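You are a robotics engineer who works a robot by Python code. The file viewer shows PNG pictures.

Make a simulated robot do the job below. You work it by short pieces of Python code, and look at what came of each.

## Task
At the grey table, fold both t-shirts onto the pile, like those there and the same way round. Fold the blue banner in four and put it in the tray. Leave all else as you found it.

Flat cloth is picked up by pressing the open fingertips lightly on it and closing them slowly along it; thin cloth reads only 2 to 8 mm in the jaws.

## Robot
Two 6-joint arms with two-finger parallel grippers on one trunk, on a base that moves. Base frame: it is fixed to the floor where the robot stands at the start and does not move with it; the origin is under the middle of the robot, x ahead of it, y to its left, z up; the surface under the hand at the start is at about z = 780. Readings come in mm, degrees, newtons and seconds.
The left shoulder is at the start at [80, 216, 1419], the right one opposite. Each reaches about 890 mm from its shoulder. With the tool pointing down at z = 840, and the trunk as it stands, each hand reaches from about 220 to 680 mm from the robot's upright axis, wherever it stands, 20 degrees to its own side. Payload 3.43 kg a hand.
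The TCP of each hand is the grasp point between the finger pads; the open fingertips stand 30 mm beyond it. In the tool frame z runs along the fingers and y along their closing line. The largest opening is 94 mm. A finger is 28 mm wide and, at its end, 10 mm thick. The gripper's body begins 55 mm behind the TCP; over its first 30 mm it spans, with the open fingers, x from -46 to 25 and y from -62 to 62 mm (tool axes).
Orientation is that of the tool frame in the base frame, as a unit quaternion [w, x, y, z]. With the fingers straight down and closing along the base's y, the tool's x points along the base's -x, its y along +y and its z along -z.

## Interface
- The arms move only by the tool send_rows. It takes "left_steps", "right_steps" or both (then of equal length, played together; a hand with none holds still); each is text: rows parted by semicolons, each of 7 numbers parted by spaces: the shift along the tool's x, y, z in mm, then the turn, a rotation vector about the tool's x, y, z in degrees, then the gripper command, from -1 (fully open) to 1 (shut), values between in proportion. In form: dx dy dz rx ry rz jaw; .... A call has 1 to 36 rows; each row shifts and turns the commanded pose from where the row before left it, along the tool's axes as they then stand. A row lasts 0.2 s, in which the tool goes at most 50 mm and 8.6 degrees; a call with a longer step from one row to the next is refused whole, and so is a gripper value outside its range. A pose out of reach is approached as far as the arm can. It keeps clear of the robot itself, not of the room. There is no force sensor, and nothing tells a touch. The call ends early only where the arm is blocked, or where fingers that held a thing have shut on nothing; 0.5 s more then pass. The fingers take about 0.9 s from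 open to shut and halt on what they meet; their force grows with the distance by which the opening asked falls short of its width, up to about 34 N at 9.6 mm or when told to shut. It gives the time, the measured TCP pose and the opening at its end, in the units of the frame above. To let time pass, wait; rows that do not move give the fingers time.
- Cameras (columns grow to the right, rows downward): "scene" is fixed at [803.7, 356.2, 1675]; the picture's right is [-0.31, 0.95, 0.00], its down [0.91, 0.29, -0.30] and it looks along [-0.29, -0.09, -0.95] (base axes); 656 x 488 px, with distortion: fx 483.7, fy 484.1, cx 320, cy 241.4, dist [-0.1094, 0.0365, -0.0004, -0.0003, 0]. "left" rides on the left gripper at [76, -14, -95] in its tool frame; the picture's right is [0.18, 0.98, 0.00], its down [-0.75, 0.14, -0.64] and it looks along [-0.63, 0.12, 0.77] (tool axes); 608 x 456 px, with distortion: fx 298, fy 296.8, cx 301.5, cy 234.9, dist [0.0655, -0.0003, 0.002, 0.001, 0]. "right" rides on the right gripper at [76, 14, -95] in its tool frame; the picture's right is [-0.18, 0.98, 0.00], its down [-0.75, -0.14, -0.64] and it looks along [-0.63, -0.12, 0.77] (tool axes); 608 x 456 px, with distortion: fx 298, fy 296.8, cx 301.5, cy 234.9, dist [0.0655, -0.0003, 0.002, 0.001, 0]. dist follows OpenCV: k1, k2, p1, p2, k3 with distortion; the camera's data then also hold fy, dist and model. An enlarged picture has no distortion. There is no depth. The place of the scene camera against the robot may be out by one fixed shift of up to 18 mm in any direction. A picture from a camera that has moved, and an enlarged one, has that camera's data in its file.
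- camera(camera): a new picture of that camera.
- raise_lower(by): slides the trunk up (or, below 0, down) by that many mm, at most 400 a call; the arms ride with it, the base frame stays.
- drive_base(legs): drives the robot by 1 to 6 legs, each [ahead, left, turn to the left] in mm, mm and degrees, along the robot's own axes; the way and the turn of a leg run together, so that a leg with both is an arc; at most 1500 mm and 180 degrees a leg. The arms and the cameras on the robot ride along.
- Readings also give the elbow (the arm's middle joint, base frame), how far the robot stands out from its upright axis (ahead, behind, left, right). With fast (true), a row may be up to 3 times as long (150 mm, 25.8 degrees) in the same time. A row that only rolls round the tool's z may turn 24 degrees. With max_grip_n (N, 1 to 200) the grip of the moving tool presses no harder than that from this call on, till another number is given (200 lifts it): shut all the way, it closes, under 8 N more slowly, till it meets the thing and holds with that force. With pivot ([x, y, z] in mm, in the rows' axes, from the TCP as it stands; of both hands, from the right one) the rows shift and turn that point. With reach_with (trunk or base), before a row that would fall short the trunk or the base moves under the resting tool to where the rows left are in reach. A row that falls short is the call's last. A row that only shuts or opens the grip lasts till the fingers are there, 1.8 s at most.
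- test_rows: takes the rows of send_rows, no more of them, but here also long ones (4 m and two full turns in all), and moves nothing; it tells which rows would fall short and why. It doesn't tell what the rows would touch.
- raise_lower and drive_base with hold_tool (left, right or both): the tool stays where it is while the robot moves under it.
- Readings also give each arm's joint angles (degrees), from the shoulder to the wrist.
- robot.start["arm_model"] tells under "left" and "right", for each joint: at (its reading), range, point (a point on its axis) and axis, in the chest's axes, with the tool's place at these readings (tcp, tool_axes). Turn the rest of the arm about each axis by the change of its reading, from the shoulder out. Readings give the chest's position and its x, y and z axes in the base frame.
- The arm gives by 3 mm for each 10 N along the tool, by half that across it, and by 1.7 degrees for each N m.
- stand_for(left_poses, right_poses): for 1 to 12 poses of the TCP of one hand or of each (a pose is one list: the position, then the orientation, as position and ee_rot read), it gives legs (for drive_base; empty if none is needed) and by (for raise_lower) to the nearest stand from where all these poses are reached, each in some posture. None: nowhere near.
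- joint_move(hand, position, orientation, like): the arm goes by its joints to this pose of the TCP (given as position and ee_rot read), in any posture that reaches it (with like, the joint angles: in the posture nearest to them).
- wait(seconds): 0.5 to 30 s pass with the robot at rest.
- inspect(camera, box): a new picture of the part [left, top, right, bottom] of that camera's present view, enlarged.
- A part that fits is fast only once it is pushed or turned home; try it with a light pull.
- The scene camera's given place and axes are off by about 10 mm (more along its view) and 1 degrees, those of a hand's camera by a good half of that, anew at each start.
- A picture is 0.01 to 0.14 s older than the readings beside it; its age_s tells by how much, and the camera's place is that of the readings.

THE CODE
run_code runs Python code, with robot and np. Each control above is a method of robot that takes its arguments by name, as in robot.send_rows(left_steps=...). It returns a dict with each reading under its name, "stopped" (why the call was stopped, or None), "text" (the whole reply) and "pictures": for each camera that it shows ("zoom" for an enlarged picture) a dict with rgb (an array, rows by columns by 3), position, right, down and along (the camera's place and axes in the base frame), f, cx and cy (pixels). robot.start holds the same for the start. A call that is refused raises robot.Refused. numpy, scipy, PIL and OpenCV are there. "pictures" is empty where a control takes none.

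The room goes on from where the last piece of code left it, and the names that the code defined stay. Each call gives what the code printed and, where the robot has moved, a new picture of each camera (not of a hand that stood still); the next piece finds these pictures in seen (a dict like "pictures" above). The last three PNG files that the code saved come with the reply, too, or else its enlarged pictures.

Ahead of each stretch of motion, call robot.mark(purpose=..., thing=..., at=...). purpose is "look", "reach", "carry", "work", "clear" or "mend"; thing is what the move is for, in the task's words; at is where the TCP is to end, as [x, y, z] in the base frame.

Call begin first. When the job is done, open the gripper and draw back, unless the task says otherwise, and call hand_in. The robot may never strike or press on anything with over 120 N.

Request:
begin()

```text
The code runs in /workdir/runs/start0.
clock: 0.0
left_position: [354.4, 447.8, 955.8]
left_ee_rot: [0.0, -0.003, 1.0, 0.001]
left_opening: 94.0
left_joint angles: [40.2, 3.0, 0.0, 112.3, 0.0, -115.2, -40.0]
left_elbow: [123.0, 252.0, 1059.0]
right_position: [452.8, 84.1, 918.2]
right_ee_rot: [0.0, 0.0, 1.0, 0.0]
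right_opening: 94.0
right_joint angles: [-38.8, 20.2, 0.0, 82.1, 0.0, -102.3, 38.8]
right_elbow: [205.0, -115.0, 1092.0]
trunk travel left (down, up): [-750.0, 90.0]
robot x, y, heading: [-1.3, 1.7, -0.4]
stands out: [510.0, 330.0, 510.0, 310.0]
chest position: [0.3, 0.2, 1418.9]
chest axes: [[1.0, 0.0, -0.0002], [0.0, 1.0, -0.0001], [0.0002, 0.0001, 1.0]]
at 0 s; pictures: scene, right, left
```

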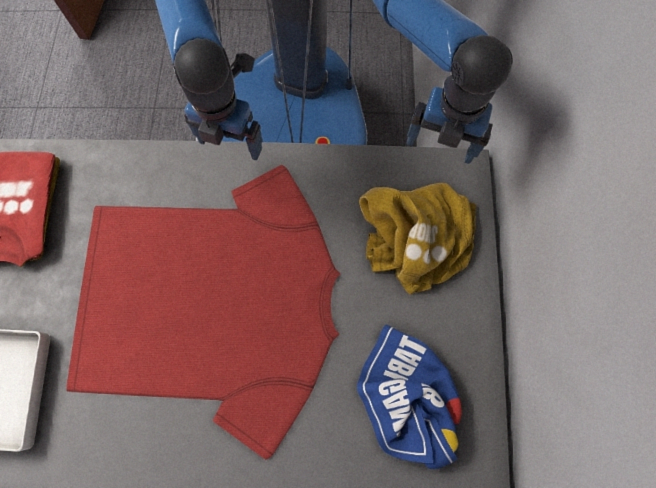

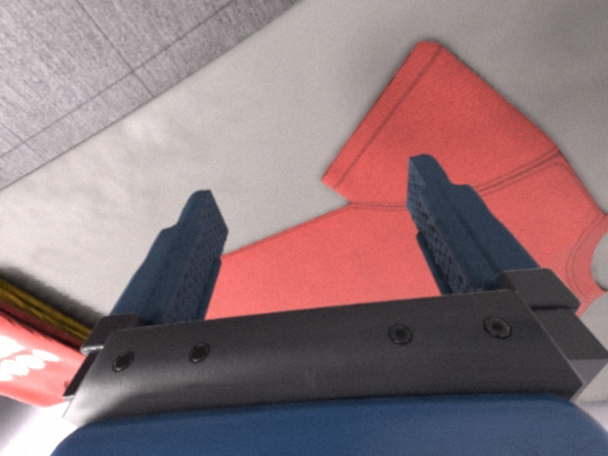

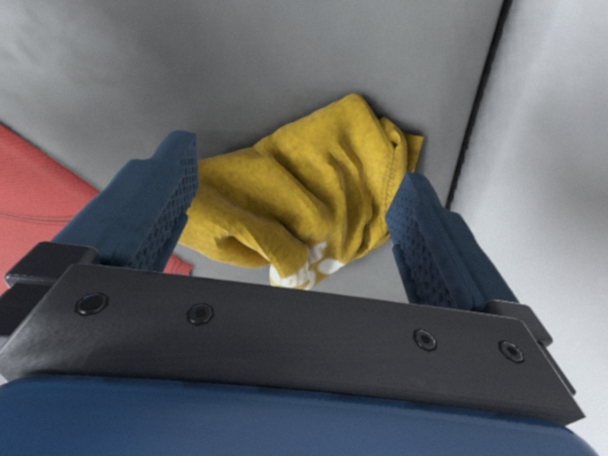

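```python
import numpy as np, cv2, json
from PIL import Image
print(robot.start.keys())
for k,v in robot.start.items():
    if k not in('pictures','text'): print(k, v)
p=robot.start['pictures']
for c in p: print(c,{k:v for k,v in p[c].items() if k!='rgb'})
r=robot.inspect(camera='scene',box=[0,120,200,290]); Image.fromarray(r['pictures']['zoom']['rgb']).save('z1.png')
print({k:v for k,v in r['pictures']['zoom'].items() if k!='rgb'}, r['pictures']['zoom']['rgb'].shape)
r=robot.inspect(camera='scene',box=[340,160,520,310]); Image.fromarray(r['pictures']['zoom']['rgb']).save('z2.png')
r=robot.inspect(camera='scene',box=[330,310,520,488]); Image.fromarray(r['pictures']['zoom']['rgb']).save('z3.png')
```

```text
dict_keys(['stopped', 'text', 'clock', 'left_position', 'left_ee_rot', 'left_opening', 'left_joint angles', 'left_elbow', 'right_position', 'right_ee_rot', 'right_opening', 'right_joint angles', 'right_elbow', 'trunk travel left (down, up)', 'robot x, y, heading', 'stands out', 'chest position', 'chest axes', 'pictures', 'arm_model'])
stopped None
clock 0.0
left_position [354.4, 447.8, 955.8]
left_ee_rot [0.0, -0.003, 1.0, 0.001]
left_opening 94.0
left_joint angles [40.2, 3.0, 0.0, 112.3, 0.0, -115.2, -40.0]
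left_elbow [123.0, 252.0, 1059.0]
right_position [452.8, 84.1, 918.2]
right_ee_rot [0.0, 0.0, 1.0, 0.0]
right_opening 94.0
right_joint angles [-38.8, 20.2, 0.0, 82.1, 0.0, -102.3, 38.8]
right_elbow [205.0, -115.0, 1092.0]
trunk travel left (down, up) [-750.0, 90.0]
robot x, y, heading [-1.3, 1.7, -0.4]
stands out [510.0, 330.0, 510.0, 310.0]
chest position [0.3, 0.2, 1418.9]
chest axes [[1.0, 0.0, -0.0002], [0.0, 1.0, -0.0001], [0.0002, 0.0001, 1.0]]
arm_model {'left': {'at': [40.22, 3.0, 0.0, 112.27, -0.03, -115.18, -39.97], 'range': [[-107.0, 107.0], [-66.0, 124.0], [0.0, 0.0], [2.0, 147.0], [-164.0, 164.0], [-115.0, 115.0], [-172.0, 172.0]], 'point': [[79.7, 215.5, 102.1], [79.7, 215.5, 0.2], [84.1, 219.2, -108.3], [122.5, 251.6, -359.8], [204.7, 321.2, -349.8], [353.8, 447.3, -257.6], [353.9, 447.4, -327.6]], 'axis': [[-0.0002, -0.0001, 1.0], [0.6458, -0.7635, 0.0], [0.0, 0.0, 0.0], [0.6458, -0.7635, 0.0], [-0.6904, -0.584, -0.427], [0.646, -0.7634, -0.0004], [-0.0011, -0.0015, 1.0]], 'slides': [False, False, False, False, False, False, False], 'tcp': [354.0, 447.6, -462.6], 'tool_axes': [[-1.0, -0.0046, -0.0011], [-0.0046, 1.0, 0.0015], [0.0011, 0.0015, -1.0]]}, 'right': {'at': [-38.81, 20.23, 0.0, 82.12, -0.01, -102.34, 38.82], 'range': [[-107.0, 107.0], [-66.0, 124.0], [0.0, 0.0], [2.0, 147.0], [-164.0, 164.0], [-115.0, 115.0], [-172.0, 172.0]], 'point': [[79.7, -215.8, 102.1], [79.7, -215.8, 0.2], [109.1, -192.2, -101.8], [204.5, -115.4, -327.1], [288.0, -48.3, -341.5], [452.4, 83.9, -295.3], [452.4, 83.9, -365.3]], 'axis': [[0.0002, 0.0001, -1.0], [0.6267, -0.7792, 0.0], [0.0, 0.0, 0.0], [0.6267, -0.7792, 0.0], [0.7612, 0.6122, 0.214], [0.6267, -0.7793, 0.0002], [0.0003, 0.0, -1.0]], 'slides': [False, False, False, False, False, False, False], 'tcp': [452.5, 83.9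, -500.3], 'tool_axes': [[-1.0, 0.0003, -0.0003], [0.0003, 1.0, 0.0], [0.0003, 0.0, -1.0]]}}
scene {'position': array([ 803.7,  356.2, 1675. ]), 'right': array([-0.3083,  0.9513,  0.    ]), 'down': array([ 0.9072,  0.294 , -0.3008]), 'along': array([-0.2862, -0.0928, -0.9537]), 'f': 483.7, 'cx': 320.0, 'cy': 241.4, 'fy': 484.1, 'dist': array([-0.1094,  0.0365, -0.0004, -0.0003,  0.    ]), 'model': 'radial', 'age_s': 0.066}
right {'position': array([ 376.8,   98.4, 1013.2]), 'right': array([ 1.830e-01,  9.832e-01, -4.000e-04]), 'down': array([ 0.7547, -0.1403,  0.6409]), 'along': array([ 0.6301, -0.1176, -0.7676]), 'f': 298.0, 'cx': 301.5, 'cy': 234.9, 'fy': 296.8, 'dist': array([ 0.0655, -0.0003,  0.002 ,  0.001 ,  0.    ]), 'model': 'radial', 'age_s': 0.024}
left {'position': array([ 279.6,  433.2, 1050. ]), 'right': array([-0.1897,  0.9819,  0.0017]), 'down': array([0.7532, 0.1444, 0.6419]), 'along': array([ 0.63  ,  0.1231, -0.7669]), 'f': 298.0, 'cx': 301.5, 'cy': 234.9, 'fy': 296.8, 'dist': array([ 0.0655, -0.0003,  0.002 ,  0.001 ,  0.    ]), 'model': 'radial', 'age_s': 0.026}
{'position': array([ 803.7,  356.2, 1675. ]), 'right': array([-0.3083,  0.9513,  0.    ]), 'down': array([ 0.9072,  0.294 , -0.3008]), 'along': array([-0.2862, -0.0928, -0.9537]), 'f': 1326.2, 'cx': 954.7, 'cy': 349.2, 'age_s': 0.066} (489, 656, 3)
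at 0 s; pictures: z1.png, z2.png, z3.png
```

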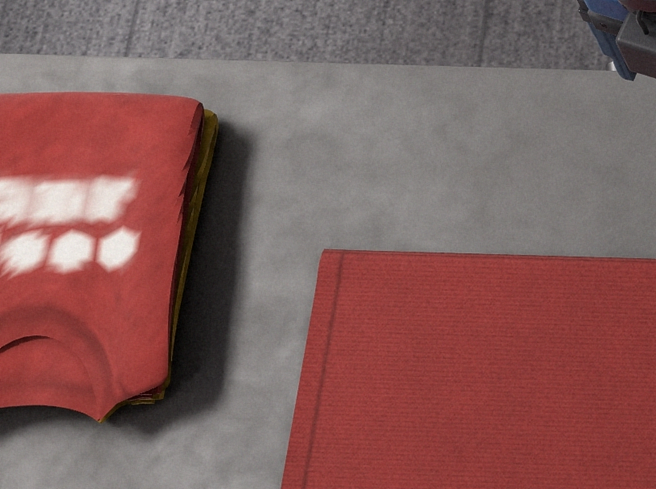

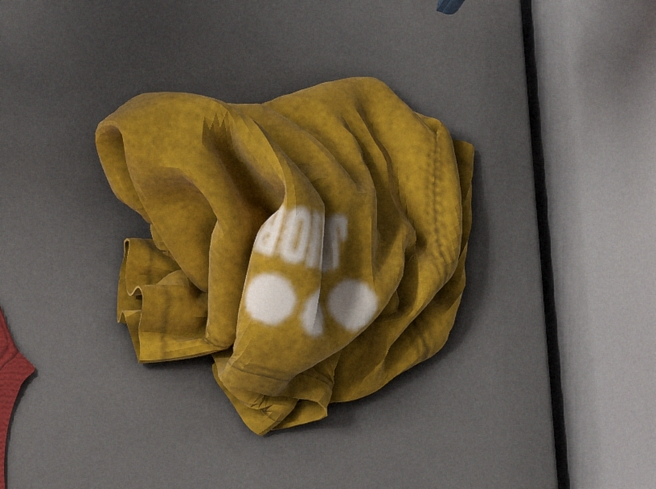

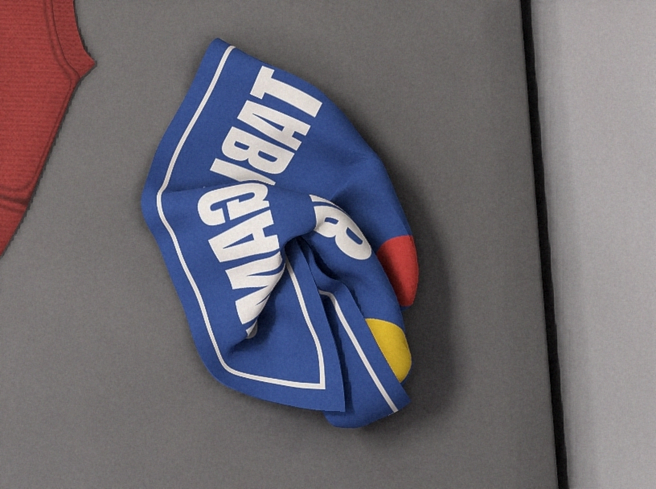

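```python
src = r'''
import numpy as np, cv2
from PIL import Image, ImageDraw
from scipy.spatial.transform import Rotation as Rot
def Kd(c):
    K=np.array([[c['f'],0,c['cx']],[0,c.get('fy',c['f']),c['cy']],[0,0,1.]])
    d=np.array(c.get('dist',np.zeros(5)),float) if c.get('dist',None) is not None else np.zeros(5)
    return K,d
def Rc(c): return np.array([c['right'],c['down'],c['along']],float)
def ray(c,uv):
    K,d=Kd(c); uv=np.array(uv,float).reshape(-1,1,2)
    n=cv2.undistortPointsIter(uv,K,d,None,None,(3,50,1e-9)).reshape(-1,2)
    return np.c_[n,np.ones(len(n))]@Rc(c)
def px2w(c,uv,z=780):
    r=ray(c,uv); p=np.array(c['position'],float)
    t=(z-p[2])/r[:,2]
    o=p+r*t[:,None]
    return o[0] if np.ndim(uv)==1 else o
def w2px(c,P):
    K,d=Kd(c); P=np.array(P,float); one=P.ndim==1; P=P.reshape(-1,3)
    q=(P-np.array(c['position']))@Rc(c).T
    x=q[:,0]/q[:,2]; y=q[:,1]/q[:,2]; r2=x*x+y*y
    f=1+d[0]*r2+d[1]*r2*r2+d[4]*r2**3
    xd=x*f+2*d[2]*x*y+d[3]*(r2+2*x*x); yd=y*f+d[2]*(r2+2*y*y)+2*d[3]*x*y
    o=np.c_[K[0,0]*xd+K[0,2],K[1,1]*yd+K[1,2]]
    o[(q[:,2]<=1)|(r2>3)]=-1e4
    return o[0] if one else o
'''
open('u.py','w').write(src); exec(src)
S=robot.start['pictures']['scene']
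for n,uv in dict(edgeL=(0,139),edgeM=(300,143),corner=(489,149),far=(511,487),hemN=(95,207),hemF=(67,390),pitN=(238,209),pitF=(224,399),slN1=(232,191),slN2=(284,165),slF1=(214,420),slF2=(268,459),nk1=(340,274),nk2=(339,335),shN=(317,227),shF=(314,384),pile1=(55,153),pile2=(42,256),tray1=(48,333),tray2=(32,451)).items():
    print(n,px2w(S,uv).round(0))
```

```text
edgeL [ 528. -470.  780.]
edgeM [344. 163. 780.]
corner [232. 544. 780.]
far [858. 722. 780.]
hemN [ 606. -188.  780.]
hemF [949. -84. 780.]
pitN [521.  93. 780.]
pitF [868. 197. 780.]
slN1 [489.  68. 780.]
slN2 [402. 148. 780.]
slF1 [908. 193. 780.]
slF2 [939. 305. 780.]
nk1 [585. 325. 780.]
nk2 [696. 358. 780.]
shN [509. 254. 780.]
shF [793. 341. 780.]
pile1 [ 522. -330.  780.]
pile2 [ 735. -247.  780.]
tray1 [ 867. -165.  780.]
tray2 [1068. -100.  780.]
at 0 s; pictures: none, as the robot has not moved
```

```python
import time
src2=r'''
TH=np.radians(16.1); U=np.array([np.cos(TH),np.sin(TH),0]); V=np.array([-np.sin(TH),np.cos(TH),0]); Z=np.array([0,0,1.])
RT=np.array([U,V,Z]).T
def t2b(p): return np.array(p,float)@RT.T
def b2t(p): return np.array(p,float)@RT
def ortho(c,u0,u1,v0,v1,z=780,s=1.0,grid=50,name=None):
    # robot's view: up = +u, left = +v
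    us=np.arange(u1,u0,-1/s); vs=np.arange(v1,v0,-1/s)
    VV,UU=np.meshgrid(vs,us)
    P=t2b(np.c_[UU.ravel(),VV.ravel(),np.full(UU.size,z)])
    q=w2px(c,P).astype(np.float32)
    im=cv2.remap(np.ascontiguousarray(c['rgb']),q[:,0].reshape(UU.shape),q[:,1].reshape(UU.shape),cv2.INTER_CUBIC)
    if grid: im=drawgrid(im,u0,u1,v0,v1,s,grid)
    if name: Image.fromarray(im).save(name)
    return im
def drawgrid(im,u0,u1,v0,v1,s,grid):
    ov=im.copy()
    for u in range(int(np.ceil(u0/grid))*grid,int(u1)+1,grid):
        y=int(round((u1-u)*s)); cv2.line(ov,(0,y),(im.shape[1],y),(0,255,255),1)
    for v in range(int(np.ceil(v0/grid))*grid,int(v1)+1,grid):
        x=int(round((v1-v)*s)); cv2.line(ov,(x,0),(x,im.shape[0]),(0,255,255),1)
    im=cv2.addWeighted(ov,0.22,im,0.78,0)
    for u in range(int(np.ceil(u0/grid))*grid,int(u1)+1,grid):
        cv2.putText(im,str(u),(2,int((u1-u)*s)-2),0,0.38,(255,255,0),1,cv2.LINE_AA)
    for v in range(int(np.ceil(v0/grid))*grid,int(v1)+1,grid):
        cv2.putText(im,str(v),(int((v1-v)*s)+2,11),0,0.38,(255,255,0),1,cv2.LINE_AA)
    return im
'''
open('u.py','a').write(src2); exec(src2)
ortho(S,330,1130,-640,500,name='o1.png')
r=robot.inspect(camera='scene',box=[150,0,430,200]); Image.fromarray(r['pictures']['zoom']['rgb']).save('z1.png')
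r=robot.inspect(camera='right',box=[0,230,200,456]); Image.fromarray(r['pictures']['zoom']['rgb']).save('z2.png')
for n,uv,z in [('estop',(322,141),250),('estop',(322,141),150),('baseR',(366,135),150),('col',(300,88),250),('wallfoot',(413,100),0),('wallfoot',(412,50),0)]:
    print(n,px2w(S,uv,z).round(0),b2t(px2w(S,uv,z)).round(0))
```

```text
estop [ 42. 116. 250.] [ 72. 100. 250.]
estop [-12.  99. 150.] [ 16.  99. 150.]
baseR [-84. 241. 150.] [-14. 255. 150.]
col [-134.  -21.  250.] [-134.   17.  250.]
wallfoot [-387.  367.    0.] [-270.  460.    0.]
wallfoot [-629.  303.    0.] [-521.  465.    0.]
at 0 s; pictures: o1.png, z1.png, z2.png
```

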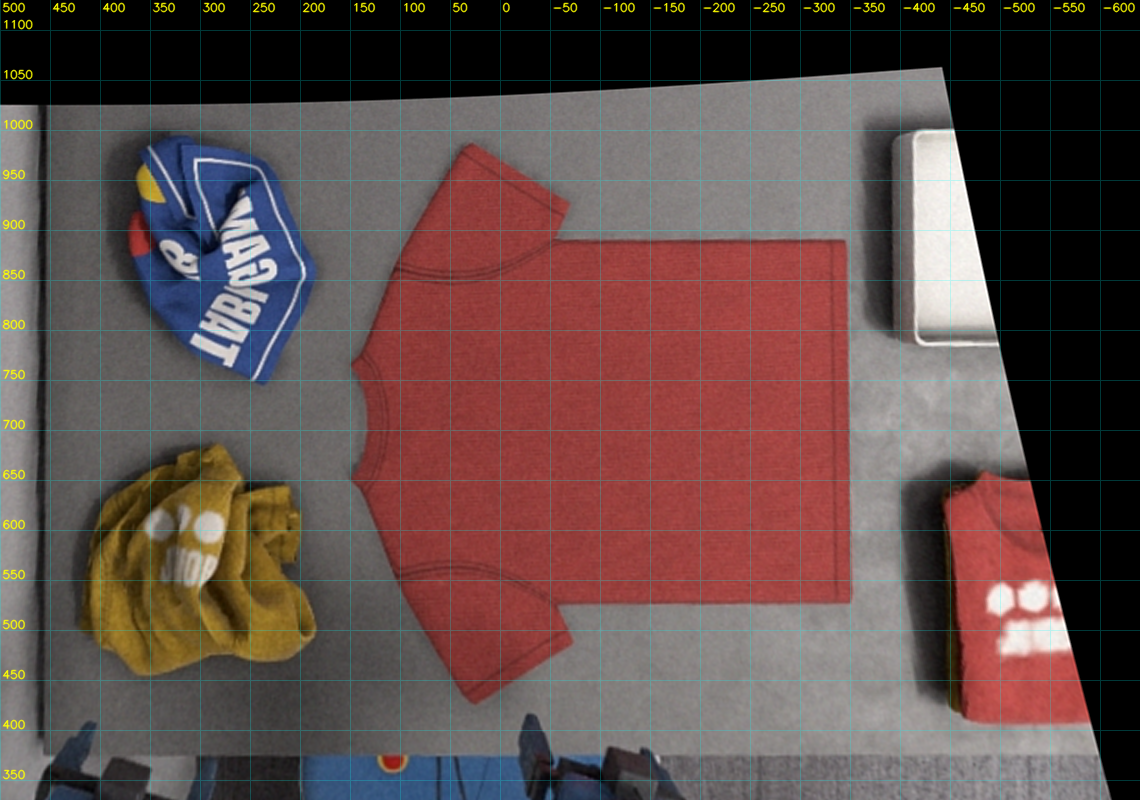

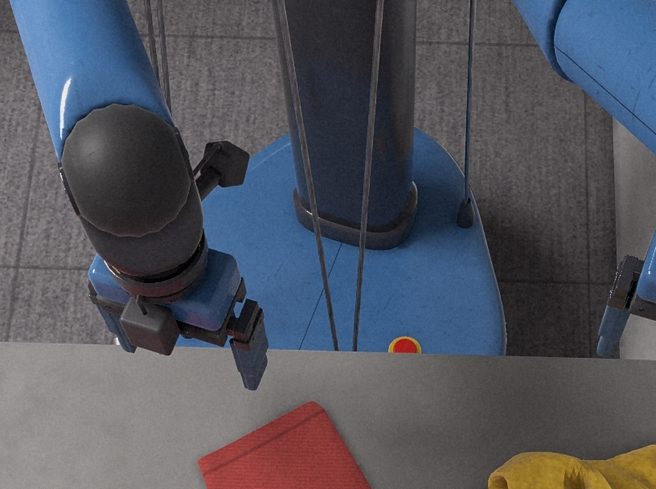

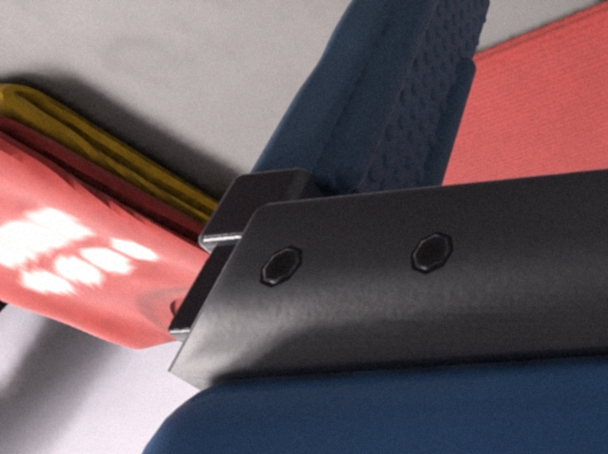

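```python
R0=robot.start['pictures']['right']; L0=robot.start['pictures']['left']
a=ortho(R0,330,800,-760,250,name='o1.png',s=1.1)
b=ortho(L0,330,800,0,520,name='o2.png',s=1.5)
def tri(obs):
    A=np.zeros((3,3)); B=np.zeros(3)
    for c,uv in obs:
        d=ray(c,uv)[0]; d/=np.linalg.norm(d); M=np.eye(3)-np.outer(d,d); A+=M; B+=M@np.array(c['position'])
    P=np.linalg.solve(A,B)
    return P,[np.round(w2px(c,P)-uv,1) for c,uv in obs]
for n,a_,b_ in [('slN2',(284,165),(428,40)),('slN1',(232,191),(322,179)),('pit',(238,209),(351,204)),('sh',(317,227),(563,152))]:
    print(n,b2t(px2w(S,a_)).round(0),b2t(px2w(R0,b_)).round(0),b2t(tri([(S,a_),(R0,b_)])[0]).round(0))
# fingertips
def pose(r,h): 
    q=np.array(r[h+'_ee_rot']); return np.array(r[h+'_position']),Rot.from_quat([q[1],q[2],q[3],q[0]]).as_matrix()
for h in('left','right'):
    p,R=pose(robot.start,h)
    for sy in(-1,1): print(h,sy,w2px(S,p+R@np.array([0,sy*52,30])).round(1))
r=robot.inspect(camera='scene',box=[170,80,510,190]); Image.fromarray(r['pictures']['zoom']['rgb']).save('z1.png')
```

```text
slN2 [427.  31. 780.] [453.  49. 780.] [444.  37. 816.]
slN1 [488. -71. 780.] [514. -52. 780.] [500. -56. 807.]
pit [527. -55. 780.] [550. -39. 780.] [536. -43. 803.]
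sh [559. 103. 780.] [579. 127. 780.] [564. 109. 801.]
left -1 [420.6 144.1]
left 1 [478.1 160.7]
right -1 [211.1 145.1]
right 1 [264.1 160.4]
at 0 s; pictures: o1.png, o2.png, z1.png
```

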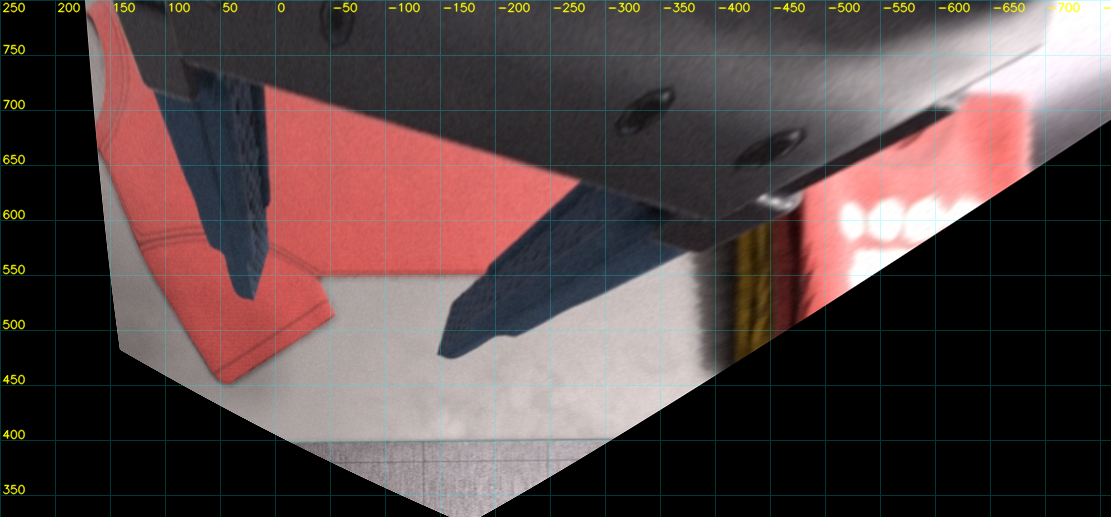

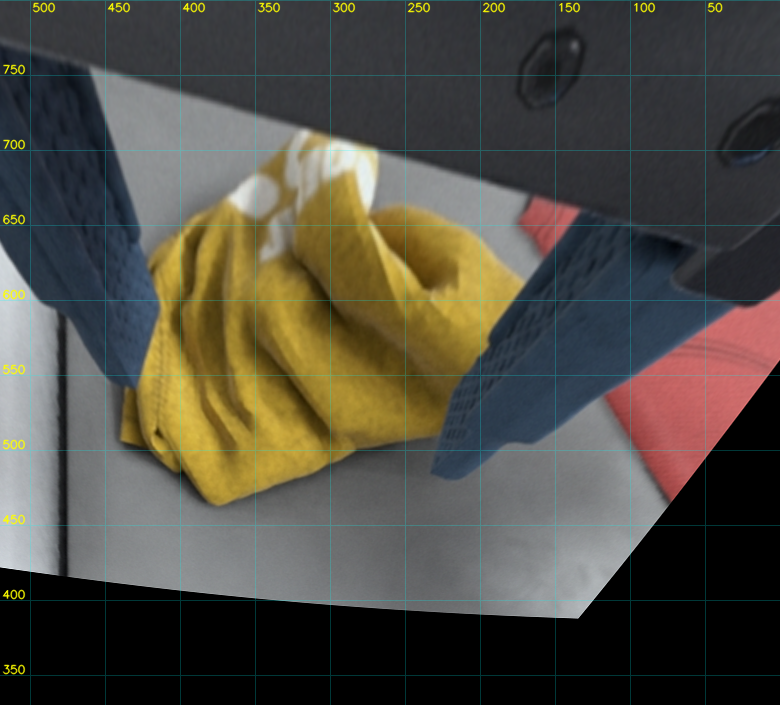

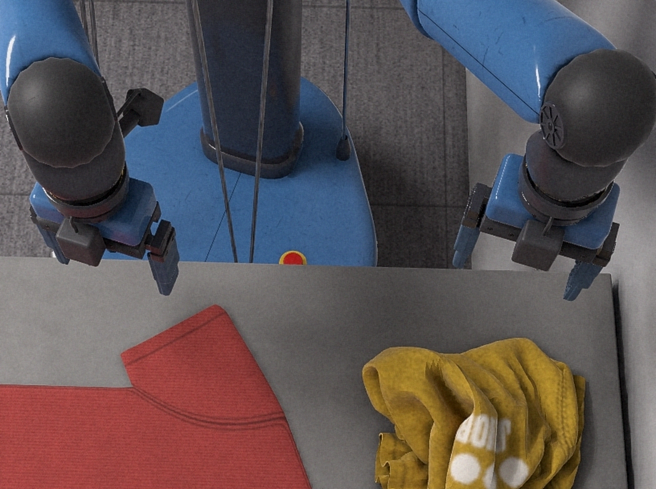

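```python
def zoom(cam,box):
    r=robot.inspect(camera=cam,box=[int(b) for b in box]); return r['pictures']['zoom']
def fingerpts(r,h,op=None):
    p,R=pose(r,h); op=r[h+'_opening'] if op is None else op
    out=[]
    for sy in(-1,1):
        for x in(-7,7):
            for y in(op/2,op/2+10): out.append(p+R@np.array([x,sy*y,30]))
    return np.array(out)
def over(c,P,col=(0,255,0),im=None):
    im=c['rgb'].copy() if im is None else im
    for q in w2px(c,P):
        if abs(q).max()<5000: cv2.circle(im,(int(round(q[0])),int(round(q[1]))),2,col,-1)
    return im
zs=[zoom('scene',[180,90,290,172]),zoom('scene',[395,90,505,172])]
ims=[over(zs[0],fingerpts(robot.start,'right')),over(zs[1],fingerpts(robot.start,'left'))]
Image.fromarray(np.hstack(ims)).save('z1.png')
zr=zoom('right',[150,100,500,320]); zl=zoom('left',[130,100,480,320])
Image.fromarray(np.hstack([over(zr,fingerpts(robot.start,'right')),over(zl,fingerpts(robot.start,'left'))])).save('z2.png')
for z in zs+[zr,zl]: print(z['f'],z['cx'],z['cy'],z['rgb'].shape)
```

```text
2791.8 826.4 889.7 (489, 656, 3)
2762.8 -429.6 886.5 (489, 656, 3)
529.6 265.2 270.8 (454, 608, 3)
528.8 298.6 270.7 (454, 608, 3)
at 0 s; pictures: z1.png, z2.png
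```

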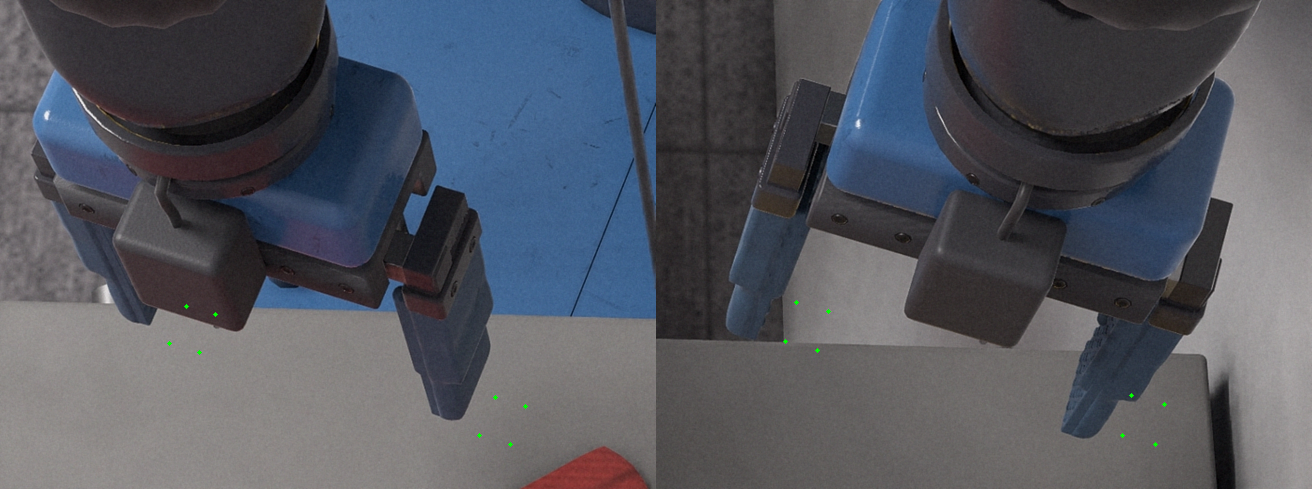

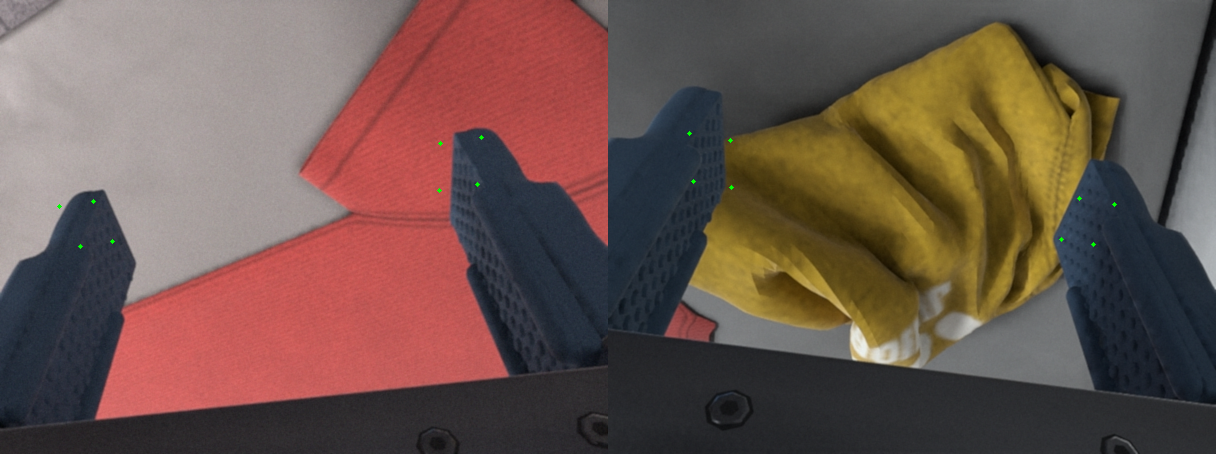

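```python
src3=r'''
from scipy.spatial.transform import Slerp
from scipy.interpolate import PchipInterpolator, CubicSpline
def rv(v): return Rot.from_rotvec(np.radians(np.array(v,float))).as_matrix()
R0D=np.diag([-1.,1,-1])
def ori(yaw=0,tilt=0,az=None):
    # table frame. yaw 0: closing along v, camera towards -u. tilt: fingers lean towards azimuth az (default: yaw)
    az=yaw if az is None else az
    ax=np.array([np.sin(np.radians(az)),-np.cos(np.radians(az)),0])
    return rv(ax*tilt)@rv([0,0,yaw])@R0D
def quat(R): 
    q=Rot.from_matrix(R).as_quat(); return [q[3],q[0],q[1],q[2]]
def pose(r,h): 
    q=np.array(r[h+'_ee_rot']); return np.array(r[h+'_position']),Rot.from_quat([q[1],q[2],q[3],q[0]]).as_matrix()
def tpose(r,h):
    p,R=pose(r,h); return b2t(p),RT.T@R
def stand(r):
    c=b2t(r['chest position']); a=b2t(r['chest axes'][0]); return np.array([c[0],c[1],np.degrees(np.arctan2(a[1],a[0])),c[2]])
L1,L2,L3=364.3,319.8,205.
def ik(h,p,R,st):
    # st = u,v,heading,chest z ; returns joints (J1 as azimuth), elbow, wrist, ok
    Rb=rv([0,0,st[2]]); c=np.array([st[0],st[1],st[3]])
    sh=c+Rb@np.array([79.7,215.6*(1 if h=='left' else -1),0])
    W=np.array(p)-L3*R[:,2]; d=Rb.T@(W-sh)
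    az=np.arctan2(d[1],d[0]); r=np.hypot(d[0],d[1]); D=np.hypot(r,d[2])
    ok=D<679; Dc=min(D,L1+L2-.01)
    a=np.arccos((L1**2+Dc**2-L2**2)/(2*L1*Dc)); b=np.arccos((L2**2+Dc**2-L1**2)/(2*L2*Dc))
    el=np.arctan2(d[2],r); e1=el-a; e2=el+b
    J2=np.degrees(e1)+90-5.85; J4=np.degrees(e2-e1)+12.48
    hd=Rb@np.array([np.cos(az),np.sin(az),0]); E=sh+L1*(hd*np.cos(e1)+Z*np.sin(e1))
    e3=e2+np.radians(6.63); f=hd*np.cos(e3)+Z*np.sin(e3); n=np.cross(hd,Z); up=np.cross(n,f)
    z=R[:,2]; J6=-np.degrees(np.arccos(np.clip(z@f,-1,1)))
    m=-np.cross(f,z); m/=np.linalg.norm(m)+1e-9
    J5=np.degrees(np.arctan2(np.cross(n,m)@(-f),n@m))
    yy=-m; J7=np.degrees(np.arctan2(np.cross(yy,R[:,1])@(-z),yy@R[:,1]))
    J=np.array([np.degrees(az),J2,J4,J5,J6,J7])
    lim=np.array([[-107,107],[-66,124],[2,147],[-164,164],[-115,115],[-172,172]])
    marg=np.minimum(J-lim[:,0],lim[:,1]-J).min()
    return dict(J=J,E=E,W=W,S=sh,D=D,marg=marg,ok=ok and marg>0,p=np.array(p),R=R)
def segd(a,b,c,d):
    t=np.linspace(0,1,15)[:,None]; A=a+(b-a)*t; B=c+(d-c)*t
    return np.linalg.norm(A[:,None]-B[None],axis=2).min()
def caps(k,h):
    p,R=k['p'],k['R']; T=lambda *x:p+R@np.array(x,float); s=-1 if h=='left' else 1
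    return [(k['S'],k['E'],55),(k['E'],k['W'],48),(k['W'],T(0,0,-110),50),(T(0,-45,-85),T(0,45,-85),32),(T(-30,0,-80),T(-30,0,-100),22),(T(76,14*s,-100),T(40,14*s,-130),22),(T(0,0,-55),T(0,0,18),16)]
def clear(kl,kr):
    return min(segd(a,b,c,d)-r1-r2 for a,b,r1 in caps(kl,'left') for c,d,r2 in caps(kr,'right'))
def roomclear(k,h,wall=476,zt=780):
    cs=caps(k,h); w=min(wall-max(a[1],b[1])-r for a,b,r in cs)
    t=1e3
    for a,b,r in cs[:6]:
        for s in np.linspace(0,1,9):
            q=a+(b-a)*s; t=min(t,np.hypot(max(0,397-q[0]),max(0,q[2]-zt))-r)
    return w,t
def rep(st,L=None,Rr=None):
    ks={}
    s=''
    for h,x in(('left',L),('right',Rr)):
        if x is None: continue
        k=ik(h,x[0],x[1],st); ks[h]=k
        s+=f" {h[0]}: {'ok' if k['ok'] else 'NO'} D{k['D']:.0f} J{np.round(k['J']).astype(int)} Ez{k['E'][2]:.0f} room{np.round(roomclear(k,h)).astype(int)}"
    if len(ks)==2: s+=f" gap {clear(ks['left'],ks['right']):.0f}"
    print(s)
'''
open('u.py','a').write(src3); exec(src3)
st=stand(robot.start); print(st)
rep(st,tpose(robot.start,'left'),tpose(robot.start,'right'))
print(robot.start['left_joint angles'],robot.start['right_joint angles'])
for st in ([200,-100,0,1419],[250,-100,0,1419],[250,-100,0,1300],[280,-100,0,1260]):
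    print(st)
    rep(st,([470,45,810],ori(-90)),([565,-310,810],ori(-90)))
    rep(st,([800,45,820],ori(-90)),([710,-310,820],ori(-90)))
    rep(st,([985,42,810],ori(0,30)),([890,-310,810],ori(-90)))
    rep(st,([650,42,830],ori(0,30)),([745,-310,830],ori(-90)))
```

```text
[ 3.43696677e-01  1.08961435e-01 -1.61000000e+01  1.41890000e+03]
 l: NO D442 J[  40    3  112    0 -115  -40] Ez1059 room[ 69 229] r: ok D562 J[  39   20   82    0 -102  -39] Ez1092 room[446 191] gap 220
[40.2, 3.0, 0.0, 112.3, 0.0, -115.2, -40.0] [-38.8, 20.2, 0.0, 82.1, 0.0, -102.3, 38.8]
[200, -100, 0, 1419]
 l: ok D452 J[-20 -24 110   0 -86 -70] Ez1072 room[267  83] r: ok D495 J[  1 -11 100   0 -89 -91] Ez1056 room[688  83] gap 228
 l: ok D656 J[ -8  32  45   0 -77 -82] Ez1131 room[305  93] r: ok D583 J[  1  12  76   0 -88 -91] Ez1073 room[688  93] gap 216
 l: NO D745 J[ -7  48  13  -7 -32  12] Ez1206 room[305  57] r: NO D732 J[  1  50  13   0 -63 -91] Ez1216 room[688  83] gap 182
 l: ok D496 J[-15 -12 100  -9 -59  18] Ez1057 room[295  77] r: ok D603 J[  1  18  69   0 -87 -91] Ez1087 room[688 103] gap 224
[250, -100, 0, 1419]
 l: ok D433 J[-27 -31 114   0 -83 -63] Ez1089 room[236  83] r: ok D468 J[  1 -19 107   0 -88 -91] Ez1064 room[688  83] gap 228
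 l: ok D618 J[ -9  21  64   0 -84 -81] Ez1093 room[305  93] r: ok D548 J[  1   4  86   0 -90 -91] Ez1060 room[688  93] gap 216
 l: NO D705 J[ -8  46  13  -8 -30  13] Ez1195 room[305  57] r: NO D691 J[  1  48  13   0 -61 -91] Ez1204 room[688  83] gap 182
 l: ok D471 J[-19 -19 106 -11 -58  22] Ez1065 room[278  77] r: ok D566 J[  1  10  81   0 -91 -91] Ez1068 room[688 103] gap 224
[250, -100, 0, 1300]
 l: ok D325 J[ -27  -32  136    0 -104  -63] Ez973 room[234  83] r: ok D370 J[   1  -18  127    0 -109  -91] Ez944 room[688  83] gap 228
 l: ok D549 J[  -9   20   86    0 -106  -81] Ez973 room[305  93] r: ok D469 J[   1    5  106    0 -112  -91] Ez943 room[688  93] gap 216
 l: ok D639 J[ -8  35  54  -4 -60   9] Ez1026 room[305  57] r: ok D629 J[  1  36  59   0 -95 -91] Ez1027 room[688  83] gap 182
 l: ok D372 J[-19 -19 127  -9 -79  18] Ez945 room[279  77] r: ok D493 J[   1   11  101    0 -112  -91] Ez952 room[688 103] gap 224
[280, -100, 0, 1260]
 l: ok D278 J[ -33  -36  145    0 -110  -57] Ez944 room[208  83] r: NO D320 J[   2  -21  137    0 -116  -92] Ez909 room[688  83] gap 228
 l: ok D504 J[  -9   17   98    0 -115  -81] Ez925 room[305  90] r: NO D422 J[   1    3  117    0 -120  -91] Ez900 room[688  65] gap 216
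 l: ok D594 J[ -8  29  72  -4 -72   8] Ez962 room[305  57] r: ok D584 J[   1   30   75    0 -106  -91] Ez965 room[688  83] gap 182
 l: ok D323 J[-21 -22 137 -11 -86  19] Ez911 room[268  77] r: NO D446 J[   1    9  111    0 -120  -91] Ez908 room[688  73] gap 224
at 0 s; pictures: none, as the robot has not moved
```

```python
src4=r'''
def jaw(op): return float(np.clip(1-op/47.,-1,1))
def sync(r):
    global LAST
    LAST=r
    for h in('left','right'):
        p,R=tpose(r,h); CMD[h]=[p,R,CMD[h][2] if h in CMD else 94.]
def path(start,wps,ts,n):
    # start,wps: (p,R,op); ts: knot times (0..1 at end); smooth through knots
    P=np.array([start[0]]+[np.array(w[0],float) for w in wps]); Rs=[start[1]]+[w[1] for w in wps]
    O=[start[2]]+[w[2] for w in wps]; t=np.r_[0,ts]; s=np.arange(1,n+1)/n*t[-1]
    pp=PchipInterpolator(t,P)(s) if len(t)>2 else P[0]+(P[1]-P[0])*(s/t[-1])[:,None]
    RR=Slerp(t,Rot.from_matrix(np.array(Rs)))(np.clip(s,0,t[-1])).as_matrix(); oo=np.interp(s,t,O)
    return [(a,b,c) for a,b,c in zip(pp,RR,oo)]
def plan(L=None,R=None,speed=42,rs=7.8,ease=True,st=None):
    # L,R: lists of (p,R,op) with equal number of waypoints; None entries keep the last value
    W={}
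    for h,w in(('left',L),('right',R)):
        if w is None: continue
        cur=list(CMD[h] if st is None else st[h]); out=[tuple(cur)]
        for x in w:
            x=list(x)+[None]*(3-len(x)); cur=[cur[i] if x[i] is None else x[i] for i in range(3)]; cur[0]=np.array(cur[0],float); out.append(tuple(cur))
        W[h]=out
    m=len(next(iter(W.values())))-1; sp=np.broadcast_to(speed,m); dt=[]
    for i in range(m):
        d=0.3
        for o in W.values():
            d=max(d,np.linalg.norm(o[i+1][0]-o[i][0])/sp[i],np.degrees(Rot.from_matrix(o[i][1].T@o[i+1][1]).magnitude())/rs)
        dt.append(d)
    ts=np.cumsum(dt); n=max(1,int(np.ceil(ts[-1])))
    while True:
        T={h:path(o[0],o[1:],ts,n) for h,o in W.items()}; good=True
        for h in T:
            q=[W[h][0]]+T[h]
            for a,b in zip(q,q[1:]):
                if np.linalg.norm(b[0]-a[0])>49 or np.degrees(Rot.from_matrix(a[1].T@b[1]).magnitude())>8.5: good=False
        if good: return T
        n+=1
def cat(*Ts):
    return {h:sum([list(T[h]) for T in Ts],[]) for h in Ts[0]}
def ends(T): return {h:T[h][-1] for h in T}
def rows(start,tr):
    out=[]; p,R=start[0],start[1]
    for q,Q,op in tr:
        d=R.T@(q-p); w=np.degrees(Rot.from_matrix(R.T@Q).as_rotvec())
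        out.append(' '.join('%.3f'%x for x in [*d,*w,jaw(op)])); p,R=q,Q
    return '; '.join(out)
def check(T,st=None,verbose=True):
    st=stand(LAST) if st is None else st; n=len(next(iter(T.values()))); worst=dict(gap=1e3,wall=1e3,table=1e3,marg=1e3,D=0); bad=[]
    for i in range(n):
        ks={}
        for h in('left','right'):
            x=T[h][i] if h in T else CMD[h]; k=ks[h]=ik(h,x[0],x[1],st)
            if h in T:
                w,t=roomclear(k,h); worst['wall']=min(worst['wall'],w); worst['table']=min(worst['table'],t); worst['marg']=min(worst['marg'],k['marg']); worst['D']=max(worst['D'],k['D'])
                if not k['ok']: bad.append((i,h,np.round(k['J']).astype(int).tolist(),round(k['D'])))
        worst['gap']=min(worst['gap'],clear(ks['left'],ks['right']))
    if verbose: print('rows',n,{k:round(float(v)) for k,v in worst.items()},bad[:3],bad[-1:] if len(bad)>3 else '')
    return worst,bad
def test(T):
    kw={h+'_steps':rows(CMD[h],T[h][:36]) for h in T}
    r=robot.test_rows(**kw); print(r['text'][:700]); return r
def status(r=None):
    r=LAST if r is None else r
    for h in('left','right'):
        p,R=tpose(r,h); print(' ',h,p.round(1),'err',(p-CMD[h][0]).round(1),'%.1fdeg'%np.degrees(Rot.from_matrix(R.T@CMD[h][1]).magnitude()),'open',r[h+'_opening'])
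    print('  stand',stand(r).round(1),'t',r['clock'],'stopped',r['stopped'])
def run(T,quiet=False,**kw):
    global LAST
    n=len(next(iter(T.values()))); k=int(np.ceil(n/36)); cuts=np.linspace(0,n,k+1).round().astype(int)
    for a,b in zip(cuts,cuts[1:]):
        r=robot.send_rows(**{h+'_steps':rows(CMD[h],T[h][a:b]) for h in T},**kw); LAST=r
        for h in T: CMD[h]=list(T[h][b-1])
        if r['stopped']:
            print('STOPPED',r['stopped']); status(r); sync(r); raise RuntimeError(r['text'][:600])
    if not quiet: status(r)
    return r
def mark(purpose,thing,at): robot.mark(purpose=purpose,thing=thing,at=[float(x) for x in t2b(at).round(0)])
def snap(cam):
    r=robot.camera(camera=cam); c=dict(r['pictures'][cam]); c['cam']=cam; c['r']={k:v for k,v in r.items() if k not in('pictures',)}; return c
def zoom(cam,box):
    r=robot.inspect(camera=cam,box=[int(b) for b in box]); c=dict(r['pictures']['zoom']); c['cam']=cam; c['r']={k:v for k,v in r.items() if k not in('pictures',)}; return c
def save(im,name): Image.fromarray(im['rgb'] if isinstance(im,dict) else im).save(name)
'''
open('u.py','a').write(src4); exec(src4)
CMD={}; sync(robot.start)
# keep start pictures for calibration
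for c,n in zip(zs+[zr,zl],['scene','scene','right','left']): c['cam']=n; c['r']=robot.start
for c,n in((S,'scene'),(R0,'right'),(L0,'left')): c['cam']=n; c['r']=robot.start
ZS0=[zoom('scene',[x,y,x+164,y+122]) for y in (130,250,366) for x in (0,130,260,390)]
ZR0=zoom('right',[300,10,608,240]); ZL0=zoom('left',[100,40,500,330])
st=stand(LAST); Rb=rv([0,0,st[2]])
rel=lambda x,y,z: Rb@np.array([x,y,z])
T=plan(L=[(rel(225,150,950),ori(st[2]-20),60)],R=[(rel(315,-210,990),ori(st[2]-90),60)])
check(T); test(T)
```

```text
rows 12 {'gap': 204, 'wall': 90, 'table': 197, 'marg': -7, 'D': 539} [(0, 'left', [38, -1, 116, 0, -116, -40], 423), (1, 'left', [36, -4, 120, 0, -116, -39], 405), (2, 'left', [33, -8, 124, 0, -116, -38], 388)] [(11, 'right', [1, -14, 136, 0, -122, -91], 325)]
right hand would fall short: row 7, 8, 9, 10, 12 (row 7: joint 5 at its end (1 is at the shoulder); short by 19.0 mm and 5.0 degrees; the last pose is in reach with the trunk moved by 50.0 mm; with reach_with the robot looks for a place from which the rows are in reach)
at 0 s; pictures: scene, 023_zoom.png, 024_zoom.png, 025_zoom.png
```

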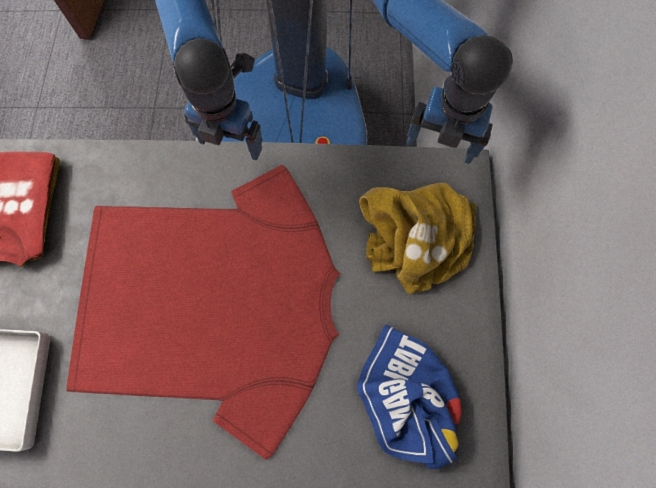

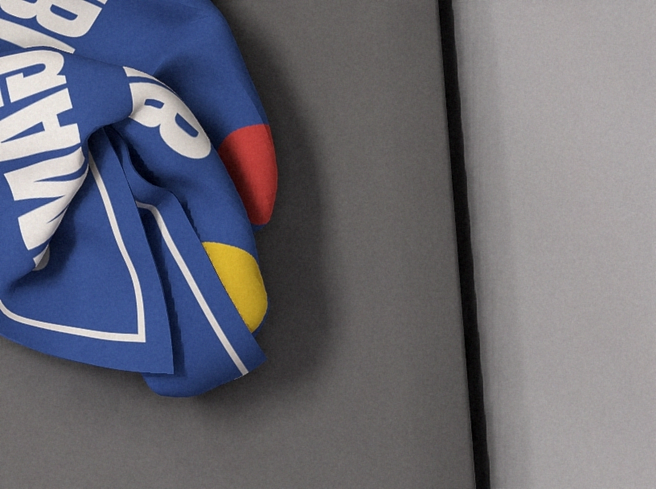

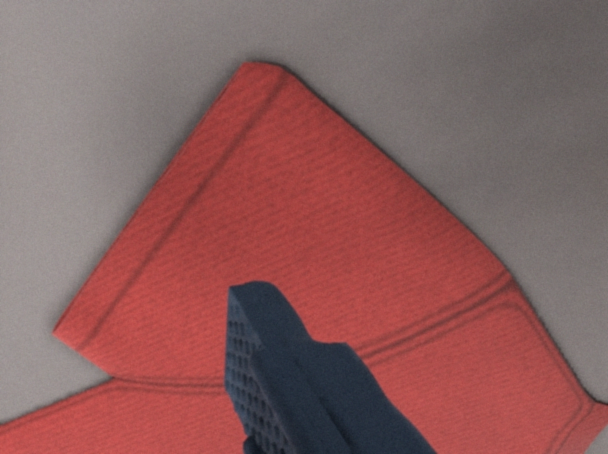

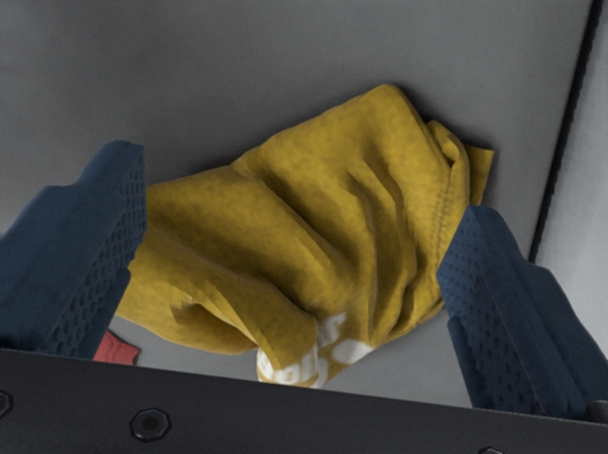

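```python
T=plan(L=[(rel(225,150,925),ori(st[2]-20,4),94)],R=[(rel(315,-290,950),ori(st[2]-90,25,st[2]-70),94)])
w,bad=check(T); r=test(T)
if 'short' not in r['text'] or 'no row' in r['text']:
    mark('reach','red t-shirt',rel(315,-290,950)); run(T)
```

```text
rows 12 {'gap': 222, 'wall': 90, 'table': 193, 'marg': 0, 'D': 534} [] 
every row is in reach
  left [256.9  82.  925.3] err [-0.9  0.2  0.3] 0.2deg open 94.0
  right [ 220.9 -366.   950.4] err [-1.4 -0.   0.4] 0.2deg open 94.0
  stand [-0.0000e+00  2.0000e-01 -1.6100e+01  1.4189e+03] t 2.9 stopped None
at 3 s; pictures: scene, right, left
```

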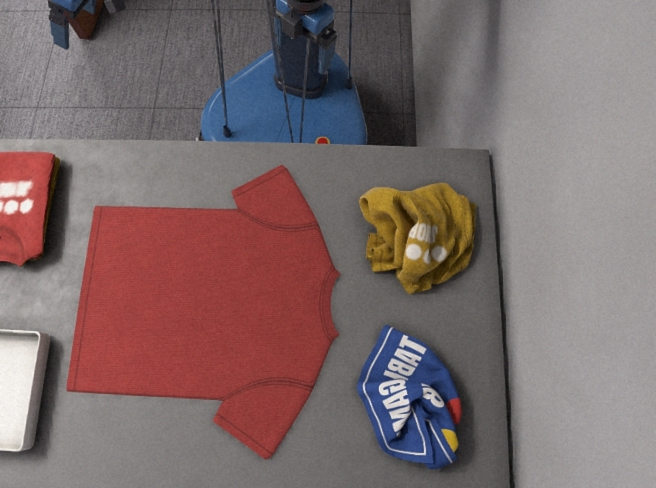

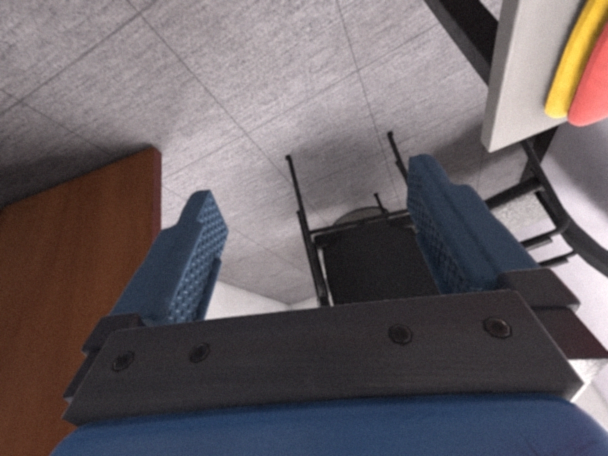

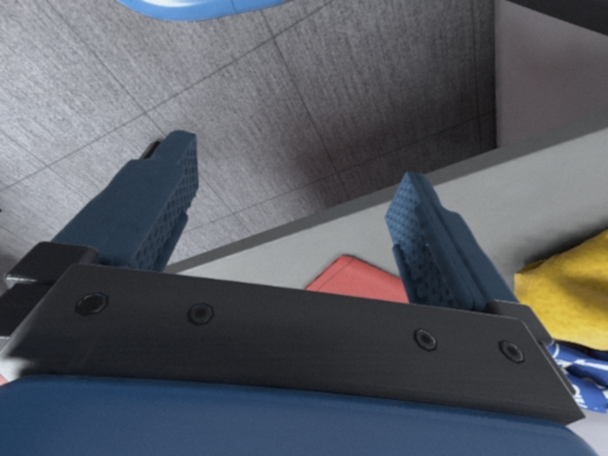

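```python
P1={c:snap(c) for c in('scene','left','right')}
a=ortho(P1['left'],-100,1100,-1000,600,z=0,s=0.6,grid=100,name='o1.png')
b=ortho(P1['right'],-600,1300,-2200,0,z=0,s=0.45,grid=200,name='o2.png')
for c in('left','right'): print(c,b2t(P1[c]['position']))
for uv in [(150,148),(165,137)]:
    print('L',uv,[b2t(px2w(P1['left'],uv,z)).round(0).tolist() for z in(0,200,400,700)])
for uv in [(430,0),(488,82),(490,152),(560,125),(525,145),(290,155),(390,130),(155,147)]:
    print('R',uv,[b2t(px2w(P1['right'],uv,z)).round(0).tolist() for z in(0,200,400,780)])
z1=zoom('right',[400,0,608,200]); z2=zoom('left',[90,90,250,230]); save(np.hstack([z1['rgb'],z2['rgb']]) if z1['rgb'].shape[0]==z2['rgb'].shape[0] else z1['rgb'],'z1.png')
ZF1=[zoom('scene',[20,0,130,82]),zoom('scene',[250,0,360,82])]
```

```text
left [ 183.09287391  118.68040918 1014.1       ]
right [ 253.61337096 -263.35990217 1008.6       ]
L (150, 148) [[427.0, -622.0, 0.0], [379.0, -476.0, 200.0], [331.0, -330.0, 400.0], [259.0, -111.0, 700.0]]
L (165, 137) [[417.0, -542.0, 0.0], [371.0, -412.0, 200.0], [325.0, -281.0, 400.0], [255.0, -86.0, 700.0]]
R (430, 0) [[620.0, -989.0, 0.0], [548.0, -845.0, 200.0], [475.0, -701.0, 400.0], [337.0, -428.0, 780.0]]
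R (488, 82) [[845.0, -1465.0, 0.0], [728.0, -1227.0, 200.0], [611.0, -989.0, 400.0], [388.0, -536.0, 780.0]]
R (490, 152) [[922.0, -2031.0, 0.0], [790.0, -1681.0, 200.0], [657.0, -1330.0, 400.0], [405.0, -664.0, 780.0]]
R (560, 125) [[1262.0, -2051.0, 0.0], [1062.0, -1697.0, 200.0], [862.0, -1342.0, 400.0], [482.0, -669.0, 780.0]]
R (525, 145) [[1113.0, -2112.0, 0.0], [942.0, -1746.0, 200.0], [772.0, -1379.0, 400.0], [448.0, -682.0, 780.0]]
R (290, 155) [[-42.0, -1315.0, 0.0], [16.0, -1106.0, 200.0], [75.0, -898.0, 400.0], [187.0, -502.0, 780.0]]
R (390, 130) [[424.0, -1467.0, 0.0], [390.0, -1228.0, 200.0], [356.0, -989.0, 400.0], [292.0, -536.0, 780.0]]
R (155, 147) [[-478.0, -936.0, 0.0], [-333.0, -803.0, 200.0], [-188.0, -669.0, 400.0], [88.0, -416.0, 780.0]]
at 3 s; pictures: o1.png, o2.png, z1.png
```

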